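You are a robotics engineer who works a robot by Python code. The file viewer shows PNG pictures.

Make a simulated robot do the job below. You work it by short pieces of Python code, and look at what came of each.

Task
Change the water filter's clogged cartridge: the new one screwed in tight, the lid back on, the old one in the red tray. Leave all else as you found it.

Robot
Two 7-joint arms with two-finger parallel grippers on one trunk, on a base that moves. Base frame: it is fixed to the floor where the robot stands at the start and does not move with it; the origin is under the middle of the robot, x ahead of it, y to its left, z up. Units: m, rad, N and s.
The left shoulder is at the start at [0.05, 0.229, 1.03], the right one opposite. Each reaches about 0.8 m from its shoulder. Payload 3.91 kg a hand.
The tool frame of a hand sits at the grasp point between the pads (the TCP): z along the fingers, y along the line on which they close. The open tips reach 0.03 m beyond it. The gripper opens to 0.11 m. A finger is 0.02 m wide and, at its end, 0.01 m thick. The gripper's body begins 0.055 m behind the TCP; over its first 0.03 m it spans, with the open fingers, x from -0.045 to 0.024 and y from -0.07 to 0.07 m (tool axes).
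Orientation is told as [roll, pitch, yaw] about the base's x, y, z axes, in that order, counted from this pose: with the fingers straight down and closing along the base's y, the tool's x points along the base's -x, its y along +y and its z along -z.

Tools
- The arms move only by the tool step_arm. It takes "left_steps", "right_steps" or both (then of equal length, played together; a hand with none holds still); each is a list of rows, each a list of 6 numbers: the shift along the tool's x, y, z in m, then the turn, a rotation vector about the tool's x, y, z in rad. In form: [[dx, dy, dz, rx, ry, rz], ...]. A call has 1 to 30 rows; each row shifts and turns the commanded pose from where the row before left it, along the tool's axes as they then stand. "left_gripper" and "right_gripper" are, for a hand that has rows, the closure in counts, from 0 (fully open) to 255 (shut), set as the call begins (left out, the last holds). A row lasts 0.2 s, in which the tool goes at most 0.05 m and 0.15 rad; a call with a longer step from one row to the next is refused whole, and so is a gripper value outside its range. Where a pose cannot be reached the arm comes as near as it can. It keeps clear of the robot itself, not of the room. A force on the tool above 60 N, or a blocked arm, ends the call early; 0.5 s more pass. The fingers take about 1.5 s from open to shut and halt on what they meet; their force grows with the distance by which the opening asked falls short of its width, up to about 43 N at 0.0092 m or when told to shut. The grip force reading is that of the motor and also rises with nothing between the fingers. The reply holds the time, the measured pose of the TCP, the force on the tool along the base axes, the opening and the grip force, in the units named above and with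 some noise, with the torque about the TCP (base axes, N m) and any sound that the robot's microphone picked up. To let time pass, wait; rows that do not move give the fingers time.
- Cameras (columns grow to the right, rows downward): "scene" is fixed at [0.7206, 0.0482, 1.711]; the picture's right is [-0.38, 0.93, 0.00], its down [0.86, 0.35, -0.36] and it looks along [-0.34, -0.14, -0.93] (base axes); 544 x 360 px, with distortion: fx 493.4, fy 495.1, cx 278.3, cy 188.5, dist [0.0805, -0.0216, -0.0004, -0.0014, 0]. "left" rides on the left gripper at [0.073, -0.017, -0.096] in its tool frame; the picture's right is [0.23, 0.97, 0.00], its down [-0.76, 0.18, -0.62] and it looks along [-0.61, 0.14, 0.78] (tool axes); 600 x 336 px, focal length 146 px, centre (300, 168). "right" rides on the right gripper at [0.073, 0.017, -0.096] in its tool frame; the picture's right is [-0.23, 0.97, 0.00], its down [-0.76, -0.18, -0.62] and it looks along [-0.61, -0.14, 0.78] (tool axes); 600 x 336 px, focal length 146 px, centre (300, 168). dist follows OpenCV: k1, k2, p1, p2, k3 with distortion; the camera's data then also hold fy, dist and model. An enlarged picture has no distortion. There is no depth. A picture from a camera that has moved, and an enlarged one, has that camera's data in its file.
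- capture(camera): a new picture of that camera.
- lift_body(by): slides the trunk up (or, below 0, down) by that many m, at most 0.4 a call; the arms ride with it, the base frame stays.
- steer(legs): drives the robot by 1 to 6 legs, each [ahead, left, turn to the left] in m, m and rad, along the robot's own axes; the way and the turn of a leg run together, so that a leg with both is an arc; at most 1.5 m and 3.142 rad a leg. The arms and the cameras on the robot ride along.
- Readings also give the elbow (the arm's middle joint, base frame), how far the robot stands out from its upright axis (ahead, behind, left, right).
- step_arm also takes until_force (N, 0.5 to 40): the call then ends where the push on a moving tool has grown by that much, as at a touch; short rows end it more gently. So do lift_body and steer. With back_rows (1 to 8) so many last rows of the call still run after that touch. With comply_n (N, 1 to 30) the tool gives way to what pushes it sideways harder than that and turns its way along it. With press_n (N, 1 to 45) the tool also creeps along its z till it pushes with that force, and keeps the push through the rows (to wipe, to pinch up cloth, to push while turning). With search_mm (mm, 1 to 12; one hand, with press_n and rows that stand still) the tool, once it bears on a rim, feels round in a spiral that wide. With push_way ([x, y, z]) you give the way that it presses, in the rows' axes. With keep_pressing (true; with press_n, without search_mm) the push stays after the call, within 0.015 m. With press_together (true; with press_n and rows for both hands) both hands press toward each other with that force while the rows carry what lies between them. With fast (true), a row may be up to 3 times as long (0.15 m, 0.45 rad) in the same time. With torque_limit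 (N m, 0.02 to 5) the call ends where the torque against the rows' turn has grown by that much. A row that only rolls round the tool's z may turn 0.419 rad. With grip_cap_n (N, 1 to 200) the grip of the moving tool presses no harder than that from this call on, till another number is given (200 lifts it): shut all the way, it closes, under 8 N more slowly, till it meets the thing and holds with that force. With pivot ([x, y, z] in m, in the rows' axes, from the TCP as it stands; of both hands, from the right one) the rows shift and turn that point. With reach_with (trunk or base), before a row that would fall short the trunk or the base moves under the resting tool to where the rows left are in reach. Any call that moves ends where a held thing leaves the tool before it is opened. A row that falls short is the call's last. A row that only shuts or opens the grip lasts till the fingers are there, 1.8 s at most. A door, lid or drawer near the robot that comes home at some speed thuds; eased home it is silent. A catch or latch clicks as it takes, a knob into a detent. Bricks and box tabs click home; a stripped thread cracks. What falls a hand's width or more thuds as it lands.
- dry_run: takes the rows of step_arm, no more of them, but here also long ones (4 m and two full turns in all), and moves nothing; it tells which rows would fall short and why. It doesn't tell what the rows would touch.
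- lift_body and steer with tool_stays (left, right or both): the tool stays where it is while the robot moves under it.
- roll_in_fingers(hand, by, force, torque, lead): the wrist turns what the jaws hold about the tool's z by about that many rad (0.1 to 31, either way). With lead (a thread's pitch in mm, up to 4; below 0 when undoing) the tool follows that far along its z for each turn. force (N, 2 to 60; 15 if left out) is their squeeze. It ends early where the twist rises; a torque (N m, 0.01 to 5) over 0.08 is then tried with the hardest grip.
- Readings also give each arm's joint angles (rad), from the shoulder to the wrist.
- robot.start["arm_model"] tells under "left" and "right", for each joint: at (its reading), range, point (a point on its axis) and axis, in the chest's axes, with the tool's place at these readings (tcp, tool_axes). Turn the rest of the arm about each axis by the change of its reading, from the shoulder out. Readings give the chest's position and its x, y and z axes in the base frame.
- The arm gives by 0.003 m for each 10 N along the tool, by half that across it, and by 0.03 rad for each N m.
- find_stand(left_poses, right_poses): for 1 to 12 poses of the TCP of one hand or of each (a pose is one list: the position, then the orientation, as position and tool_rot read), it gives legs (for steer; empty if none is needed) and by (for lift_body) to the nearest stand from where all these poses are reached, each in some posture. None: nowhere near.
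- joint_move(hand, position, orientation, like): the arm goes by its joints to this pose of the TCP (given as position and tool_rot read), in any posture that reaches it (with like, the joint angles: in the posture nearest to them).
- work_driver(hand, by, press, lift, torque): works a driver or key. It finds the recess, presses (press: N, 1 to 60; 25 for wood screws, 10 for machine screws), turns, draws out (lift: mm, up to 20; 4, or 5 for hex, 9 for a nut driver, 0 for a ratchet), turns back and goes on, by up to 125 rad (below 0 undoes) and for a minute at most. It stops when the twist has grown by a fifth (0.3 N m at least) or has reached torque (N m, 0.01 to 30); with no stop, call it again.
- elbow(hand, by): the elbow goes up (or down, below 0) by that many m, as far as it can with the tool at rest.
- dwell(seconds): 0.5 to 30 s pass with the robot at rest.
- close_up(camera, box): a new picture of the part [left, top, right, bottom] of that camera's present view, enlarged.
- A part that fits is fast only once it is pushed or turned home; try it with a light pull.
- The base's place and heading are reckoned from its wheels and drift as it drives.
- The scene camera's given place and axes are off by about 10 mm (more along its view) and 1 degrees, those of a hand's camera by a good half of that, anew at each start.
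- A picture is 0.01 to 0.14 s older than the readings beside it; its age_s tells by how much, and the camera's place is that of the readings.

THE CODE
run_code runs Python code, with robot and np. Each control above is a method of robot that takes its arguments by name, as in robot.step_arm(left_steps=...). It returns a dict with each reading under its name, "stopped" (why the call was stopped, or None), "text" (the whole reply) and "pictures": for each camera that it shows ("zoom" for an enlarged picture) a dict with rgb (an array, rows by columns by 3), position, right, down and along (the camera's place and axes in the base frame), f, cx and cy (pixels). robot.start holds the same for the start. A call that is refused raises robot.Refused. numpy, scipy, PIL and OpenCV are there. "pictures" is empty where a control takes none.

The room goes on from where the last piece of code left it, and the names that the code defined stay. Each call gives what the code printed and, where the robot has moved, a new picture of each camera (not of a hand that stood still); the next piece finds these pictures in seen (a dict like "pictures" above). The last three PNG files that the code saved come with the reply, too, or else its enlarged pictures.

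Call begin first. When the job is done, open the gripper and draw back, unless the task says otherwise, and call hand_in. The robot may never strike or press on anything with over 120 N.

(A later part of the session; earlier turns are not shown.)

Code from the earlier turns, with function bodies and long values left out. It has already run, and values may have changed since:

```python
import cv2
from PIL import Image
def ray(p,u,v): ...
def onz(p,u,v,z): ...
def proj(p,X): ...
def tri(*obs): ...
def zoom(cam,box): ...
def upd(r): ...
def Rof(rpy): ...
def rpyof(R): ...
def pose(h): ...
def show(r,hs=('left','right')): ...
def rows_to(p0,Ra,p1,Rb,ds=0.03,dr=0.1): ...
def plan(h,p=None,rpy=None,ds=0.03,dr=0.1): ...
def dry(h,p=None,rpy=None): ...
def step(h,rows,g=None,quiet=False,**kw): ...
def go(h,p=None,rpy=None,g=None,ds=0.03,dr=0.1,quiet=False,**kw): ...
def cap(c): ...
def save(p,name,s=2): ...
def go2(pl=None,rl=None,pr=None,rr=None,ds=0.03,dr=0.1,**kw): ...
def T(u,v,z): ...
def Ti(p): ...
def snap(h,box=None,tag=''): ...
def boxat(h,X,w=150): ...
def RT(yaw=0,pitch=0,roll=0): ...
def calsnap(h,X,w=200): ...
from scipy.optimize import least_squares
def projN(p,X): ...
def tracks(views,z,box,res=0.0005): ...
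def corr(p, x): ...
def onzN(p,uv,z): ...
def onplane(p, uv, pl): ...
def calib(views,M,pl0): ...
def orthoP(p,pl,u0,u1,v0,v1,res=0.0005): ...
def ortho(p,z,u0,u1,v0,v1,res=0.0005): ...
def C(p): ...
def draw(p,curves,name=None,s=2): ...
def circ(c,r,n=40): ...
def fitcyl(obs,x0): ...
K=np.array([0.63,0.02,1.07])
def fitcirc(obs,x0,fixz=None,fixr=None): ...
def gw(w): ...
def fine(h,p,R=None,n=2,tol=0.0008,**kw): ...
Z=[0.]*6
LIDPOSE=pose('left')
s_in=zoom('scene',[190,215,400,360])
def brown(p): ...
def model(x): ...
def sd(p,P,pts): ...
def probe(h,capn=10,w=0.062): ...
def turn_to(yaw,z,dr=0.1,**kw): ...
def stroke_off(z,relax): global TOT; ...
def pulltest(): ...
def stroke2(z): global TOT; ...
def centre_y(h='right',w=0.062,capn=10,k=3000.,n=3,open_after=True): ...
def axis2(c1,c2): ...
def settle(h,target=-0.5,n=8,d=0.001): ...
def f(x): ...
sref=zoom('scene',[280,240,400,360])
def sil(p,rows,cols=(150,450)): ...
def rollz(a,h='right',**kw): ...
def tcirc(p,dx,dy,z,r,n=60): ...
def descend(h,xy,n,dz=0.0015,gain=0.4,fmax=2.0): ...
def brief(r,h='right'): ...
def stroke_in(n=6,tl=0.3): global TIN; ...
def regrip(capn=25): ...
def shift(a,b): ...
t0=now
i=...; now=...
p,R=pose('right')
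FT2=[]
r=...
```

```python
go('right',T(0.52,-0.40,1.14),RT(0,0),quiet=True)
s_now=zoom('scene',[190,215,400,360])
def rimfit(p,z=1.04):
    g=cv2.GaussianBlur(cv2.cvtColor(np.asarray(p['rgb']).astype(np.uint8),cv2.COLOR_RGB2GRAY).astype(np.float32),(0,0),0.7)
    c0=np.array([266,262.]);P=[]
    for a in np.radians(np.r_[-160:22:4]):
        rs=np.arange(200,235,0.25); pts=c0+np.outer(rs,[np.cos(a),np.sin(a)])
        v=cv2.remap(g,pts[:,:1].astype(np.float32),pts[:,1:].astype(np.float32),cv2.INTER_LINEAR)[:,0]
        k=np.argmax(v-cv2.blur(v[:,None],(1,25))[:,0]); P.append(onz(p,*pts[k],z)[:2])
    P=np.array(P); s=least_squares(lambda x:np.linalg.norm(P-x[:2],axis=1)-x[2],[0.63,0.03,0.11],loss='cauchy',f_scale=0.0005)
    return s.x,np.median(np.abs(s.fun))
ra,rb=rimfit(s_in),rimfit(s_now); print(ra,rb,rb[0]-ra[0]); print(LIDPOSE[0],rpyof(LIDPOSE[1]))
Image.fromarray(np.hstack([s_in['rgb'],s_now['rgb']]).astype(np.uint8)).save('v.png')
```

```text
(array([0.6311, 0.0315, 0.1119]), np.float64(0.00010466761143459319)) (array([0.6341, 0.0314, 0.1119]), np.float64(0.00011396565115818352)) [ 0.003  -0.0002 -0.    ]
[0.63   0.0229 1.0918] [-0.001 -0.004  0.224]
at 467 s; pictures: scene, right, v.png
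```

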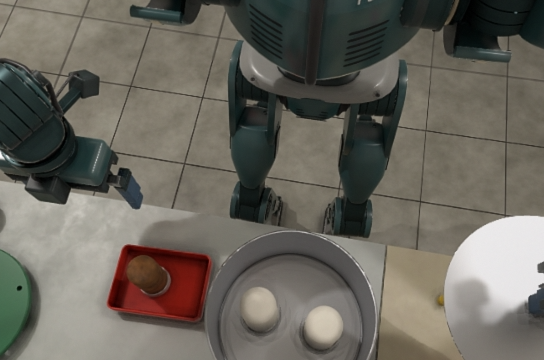

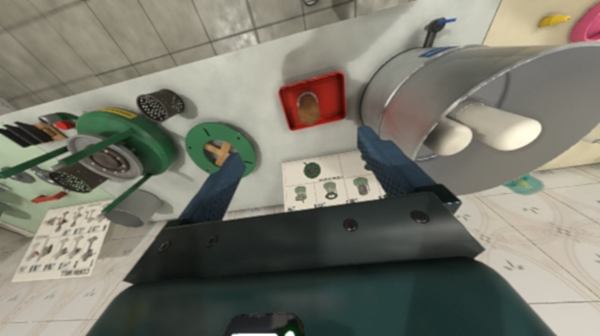

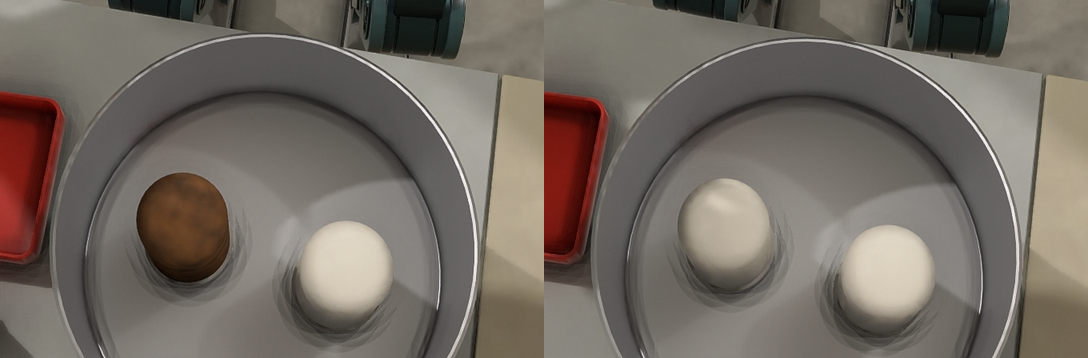

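```python
LT=LIDPOSE[0]+np.array([0.003,-0.0002,0]); LR=LIDPOSE[1]
r=go('left',[LT[0],LT[1],1.16],LR,ds=0.02)
r=go('left',[LT[0],LT[1],1.118],LR,ds=0.008,until_force=4)
a1=snap('right',[380,20,600,200])
```

```text
t 471.1 stopped: None
  left [0.6337, 0.0227, 1.1596] [-0.003, -0.008, 0.228] F [0.6, 0.6, -2.3] M [0.03, -0.01, 0.04] w 0.0347 g 33.9 q [1.758, 0.269, -1.436, 1.492, -1.407, 1.759, -1.887] elb [0.4629, 0.2639, 1.2883]
  >> left joints allow a turn about the tool's z of: [1.047, -5.411]
t 473.2 stopped: None
  left [0.6317, 0.0233, 1.1175] [0.006, -0.003, 0.223] F [-0.8, 0.2, -1.4] M [0.03, 0.01, 0.04] w 0.0347 g 34.0 q [1.703, 0.281, -1.496, 1.538, -1.452, 1.688, -1.878] elb [0.4633, 0.2685, 1.2717]
  >> left joints allow a turn about the tool's z of: [1.047, -4.887]
at 473 s; pictures: scene, left, 473_zoom.png
```

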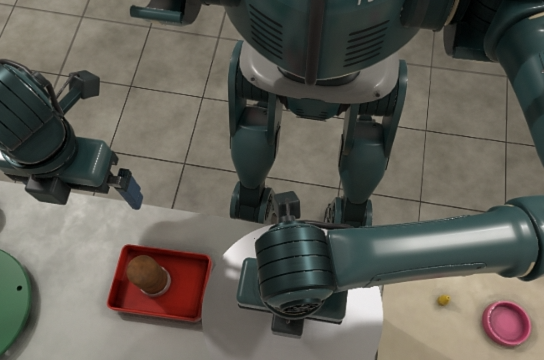

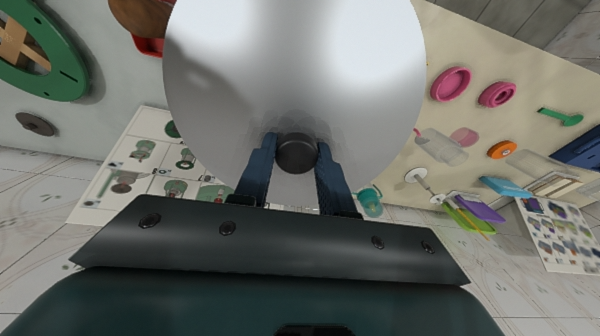

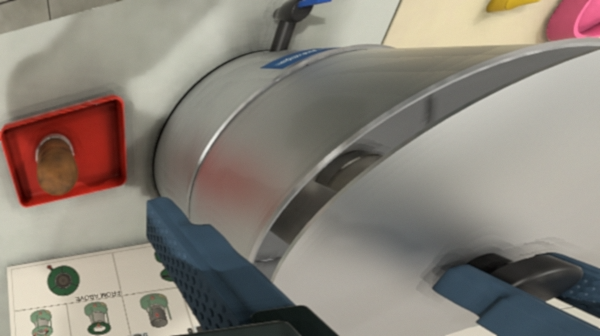

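```python
r=descend('left',LT[:2],20,dz=0.0018,fmax=1.5)
a1=snap('right',[380,20,600,200])
```

```text
[0.6322, 0.0229, 1.1158] [0.006, -0.003, 0.221] [0.19, -0.27, -2.49] [0.02, -0.04, 0.01] []
[0.6333, 0.0239, 1.1143] [0.006, -0.003, 0.221] [-0.02, 0.17, -2.16] [0.0, -0.02, -0.01] []
[0.6321, 0.0223, 1.1119] [0.006, -0.003, 0.221] [-0.3, 0.32, -2.31] [-0.01, -0.04, -0.03] []
[0.6323, 0.0226, 1.1108] [0.006, -0.003, 0.221] [0.07, -0.09, -2.09] [0.01, 0.0, -0.02] []
[0.6329, 0.022, 1.1087] [0.006, -0.003, 0.221] [0.02, 0.32, -2.16] [0.0, -0.01, -0.01] []
[0.6324, 0.0243, 1.1088] [0.006, -0.003, 0.223] [0.02, 0.32, -2.39] [0.0, -0.01, 0.0] []
[0.6339, 0.0224, 1.1057] [0.006, -0.003, 0.221] [-0.05, -0.18, -2.46] [-0.04, 0.01, 0.04] []
[0.6332, 0.0215, 1.1034] [0.006, -0.003, 0.221] [-0.54, 0.1, -2.26] [0.01, -0.02, 0.01] []
[0.6332, 0.0236, 1.1025] [0.006, -0.003, 0.223] [0.08, -0.21, -2.51] [0.02, 0.0, 0.01] []
[0.6326, 0.0232, 1.0993] [0.006, -0.003, 0.223] [-0.12, 0.03, -2.46] [-0.02, 0.02, -0.01] []
[0.6342, 0.0223, 1.0975] [0.006, -0.003, 0.221] [0.06, -0.17, -2.73] [-0.02, -0.01, 0.01] []
[0.6326, 0.0233, 1.096] [0.006, -0.003, 0.223] [-0.29, 0.11, -2.61] [0.03, -0.01, 0.04] []
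[0.6341, 0.0209, 1.0954] [0.006, -0.003, 0.221] [0.08, -0.11, -2.28] [0.01, -0.03, -0.02] []
[0.6327, 0.0229, 1.0929] [0.006, -0.003, 0.223] [-0.14, 0.42, -2.25] [-0.01, 0.01, -0.02] []
[0.6323, 0.0226, 1.092] [0.0, -0.005, 0.221] [0.05, 0.08, 0.09] [-0.11, 0.01, 0.01] []
[0.6323, 0.0226, 1.092] [0.0, -0.005, 0.221] [0.34, 0.58, 3.9] [-0.08, 0.0, 0.0] []
at 488 s; pictures: scene, left, 491_zoom.png
```

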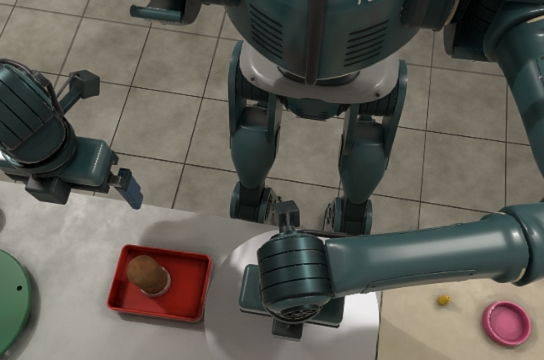

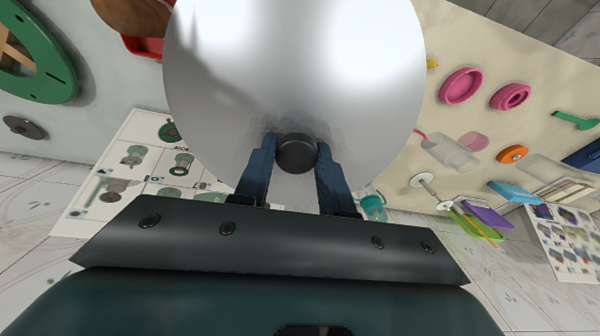

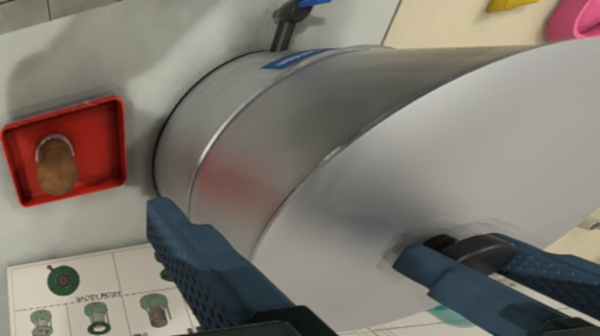

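```python
for i in range(2):
    r=step('left',[[0,0,0.001,0,0,0]]+[Z]*3,quiet=True); brief(r,'left')
r=step('left',[[0,0,-0.001,0,0,0]]*3+[Z]*3,quiet=True); brief(r,'left')
r=step('left',[Z],g=gw(0.07),quiet=True); brief(r,'left')
r=go('left',[LT[0],LT[1],1.19],None,ds=0.015,until_force=5)
r=go('left',T(0.52,0.08,1.2),RT(0),g=0)
r=go('left',T(0.53,0.08,1.13),RT(-0.7,-0.4))
upd(robot.dwell(seconds=1))
e1=snap('left',boxat('left',K-[0,0,0.08],260)); e2=snap('right',[340,0,600,200]); e3=zoom('scene',[90,200,400,360])
```

```text
488.5 [0.6323, 0.0226, 1.092] [0.0, -0.007, 0.221] F [0.22, 0.7, 5.97] M [-0.1, 0.03, -0.05] 0.0347 None []
489.4 [0.6323, 0.0226, 1.092] [0.0, -0.007, 0.221] F [-0.04, 0.96, 7.86] M [-0.04, 0.08, -0.01] 0.0347 None []
490.7 [0.6323, 0.0226, 1.092] [0.002, -0.007, 0.221] F [0.47, 0.21, 2.1] M [-0.12, -0.01, 0.01] 0.0347 None []
491.9 [0.6322, 0.0227, 1.0922] [0.002, -0.007, 0.221] F [0.3, -0.18, -0.7] M [0.02, 0.0, 0.01] 0.0699 None []
t 496.4 stopped: None
  left [0.6341, 0.0241, 1.1891] [-0.002, 0.002, 0.22] F [-0.1, 0.7, 0.9] M [0.0, 0.04, 0.05] w 0.0699 g 0.0 q [1.857, 0.253, -1.482, 1.435, -1.312, 1.765, -1.929] elb [0.4606, 0.2617, 1.3179]
  >> left joints allow a turn about the tool's z of: [1.047, -5.411]
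t 498.5 stopped: None
  left [0.4897, 0.1932, 1.1996] [0.004, -0.003, 0.228] F [-0.6, 1.1, 0.3] M [0.0, 0.03, -0.01] w 0.1098 g 0.0 q [1.962, 0.967, -1.457, 2.065, -1.161, 1.84, -1.972] elb [0.3074, 0.4152, 1.3062]
  >> left joints allow a turn about the tool's z of: [1.047, -5.236]
t 500.7 stopped: None
  left [0.4978, 0.1955, 1.13] [-0.001, -0.406, -0.478] F [-0.7, -0.6, -0.5] M [0.0, -0.04, 0.02] w 0.1098 g 0.1 q [1.714, 1.271, -1.428, 2.349, -1.494, 1.367, -2.742] elb [0.2253, 0.4444, 1.2516]
  >> left joints allow a turn about the tool's z of: [0.175, -5.76]
at 502 s; pictures: scene, left, 502_zoom.png, 503_zoom.png, 504_zoom.png
```

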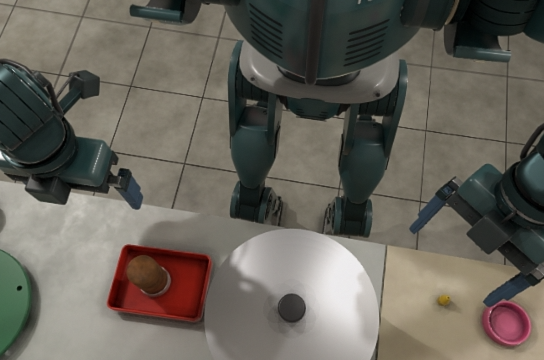

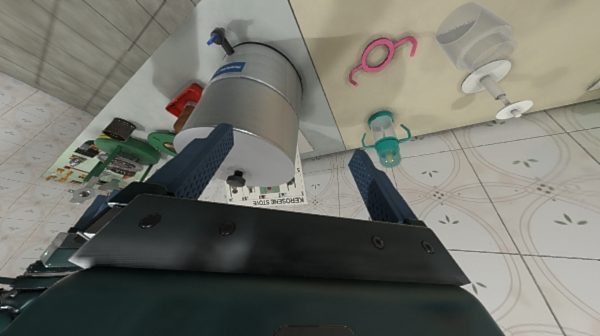

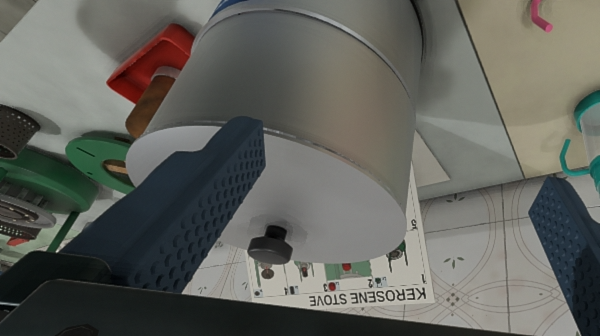

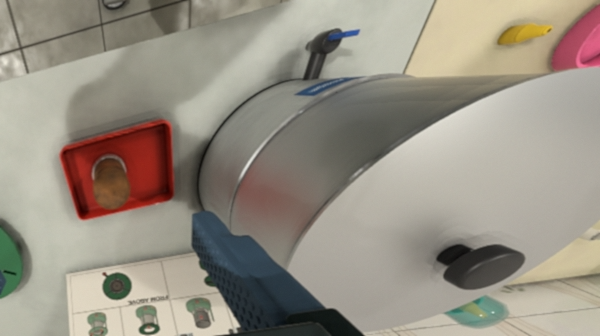

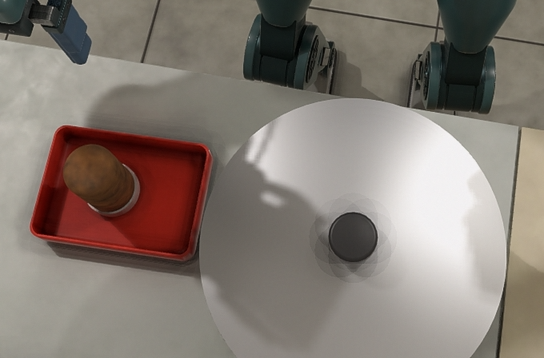

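```python
r=go2(T(0.50,0.08,1.22),RT(0),T(0.50,-0.38,1.22),RT(0),left_gripper=0,right_gripper=0)
r=upd(robot.dwell(seconds=2))
```

```text
t 504.0 stopped: None
  left [0.4694, 0.189, 1.2193] [0.006, 0.0, 0.223] F [-0.1, 0.5, 0.3] M [-0.01, 0.0, 0.01] w 0.1098 g 0.0 q [1.997, 0.974, -1.414, 2.091, -1.093, 1.883, -1.932] elb [0.2956, 0.415, 1.3112]
  right [0.574, -0.259, 1.2209] [0.0, 0.0, 0.225] F [-0.4, 0.6, -0.7] M [-0.01, 0.0, -0.01] w 0.1102 g 0.2 q [1.972, 1.051, -1.382, 2.086, -1.11, 1.922, -2.002] elb [0.4979, -0.5278, 1.2991]
  >> left joints allow a turn about the tool's z of: [1.047, -5.236]
  >> right joints allow a turn about the tool's z of: [5.236, -1.047]
at 506 s; pictures: scene, right, left
```

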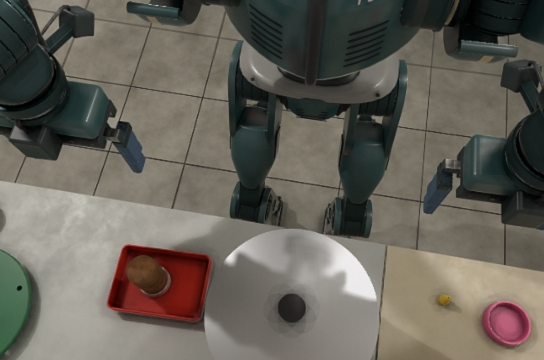

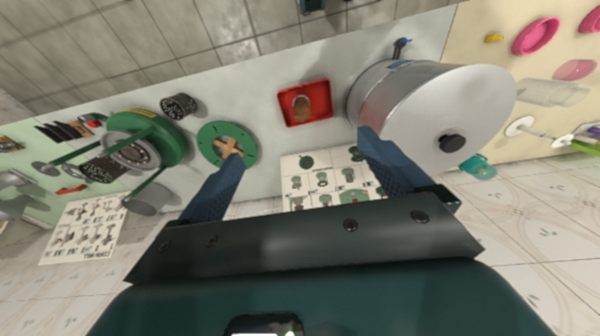

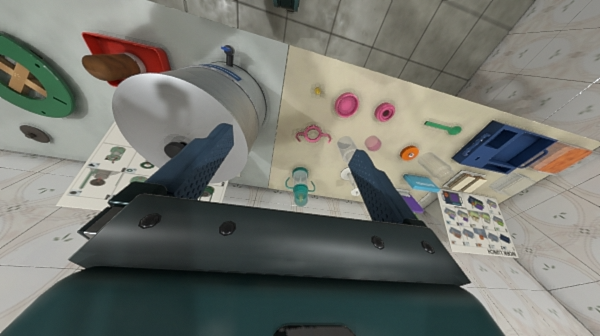

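Request:
hand_in()

```text
Handed in.
```

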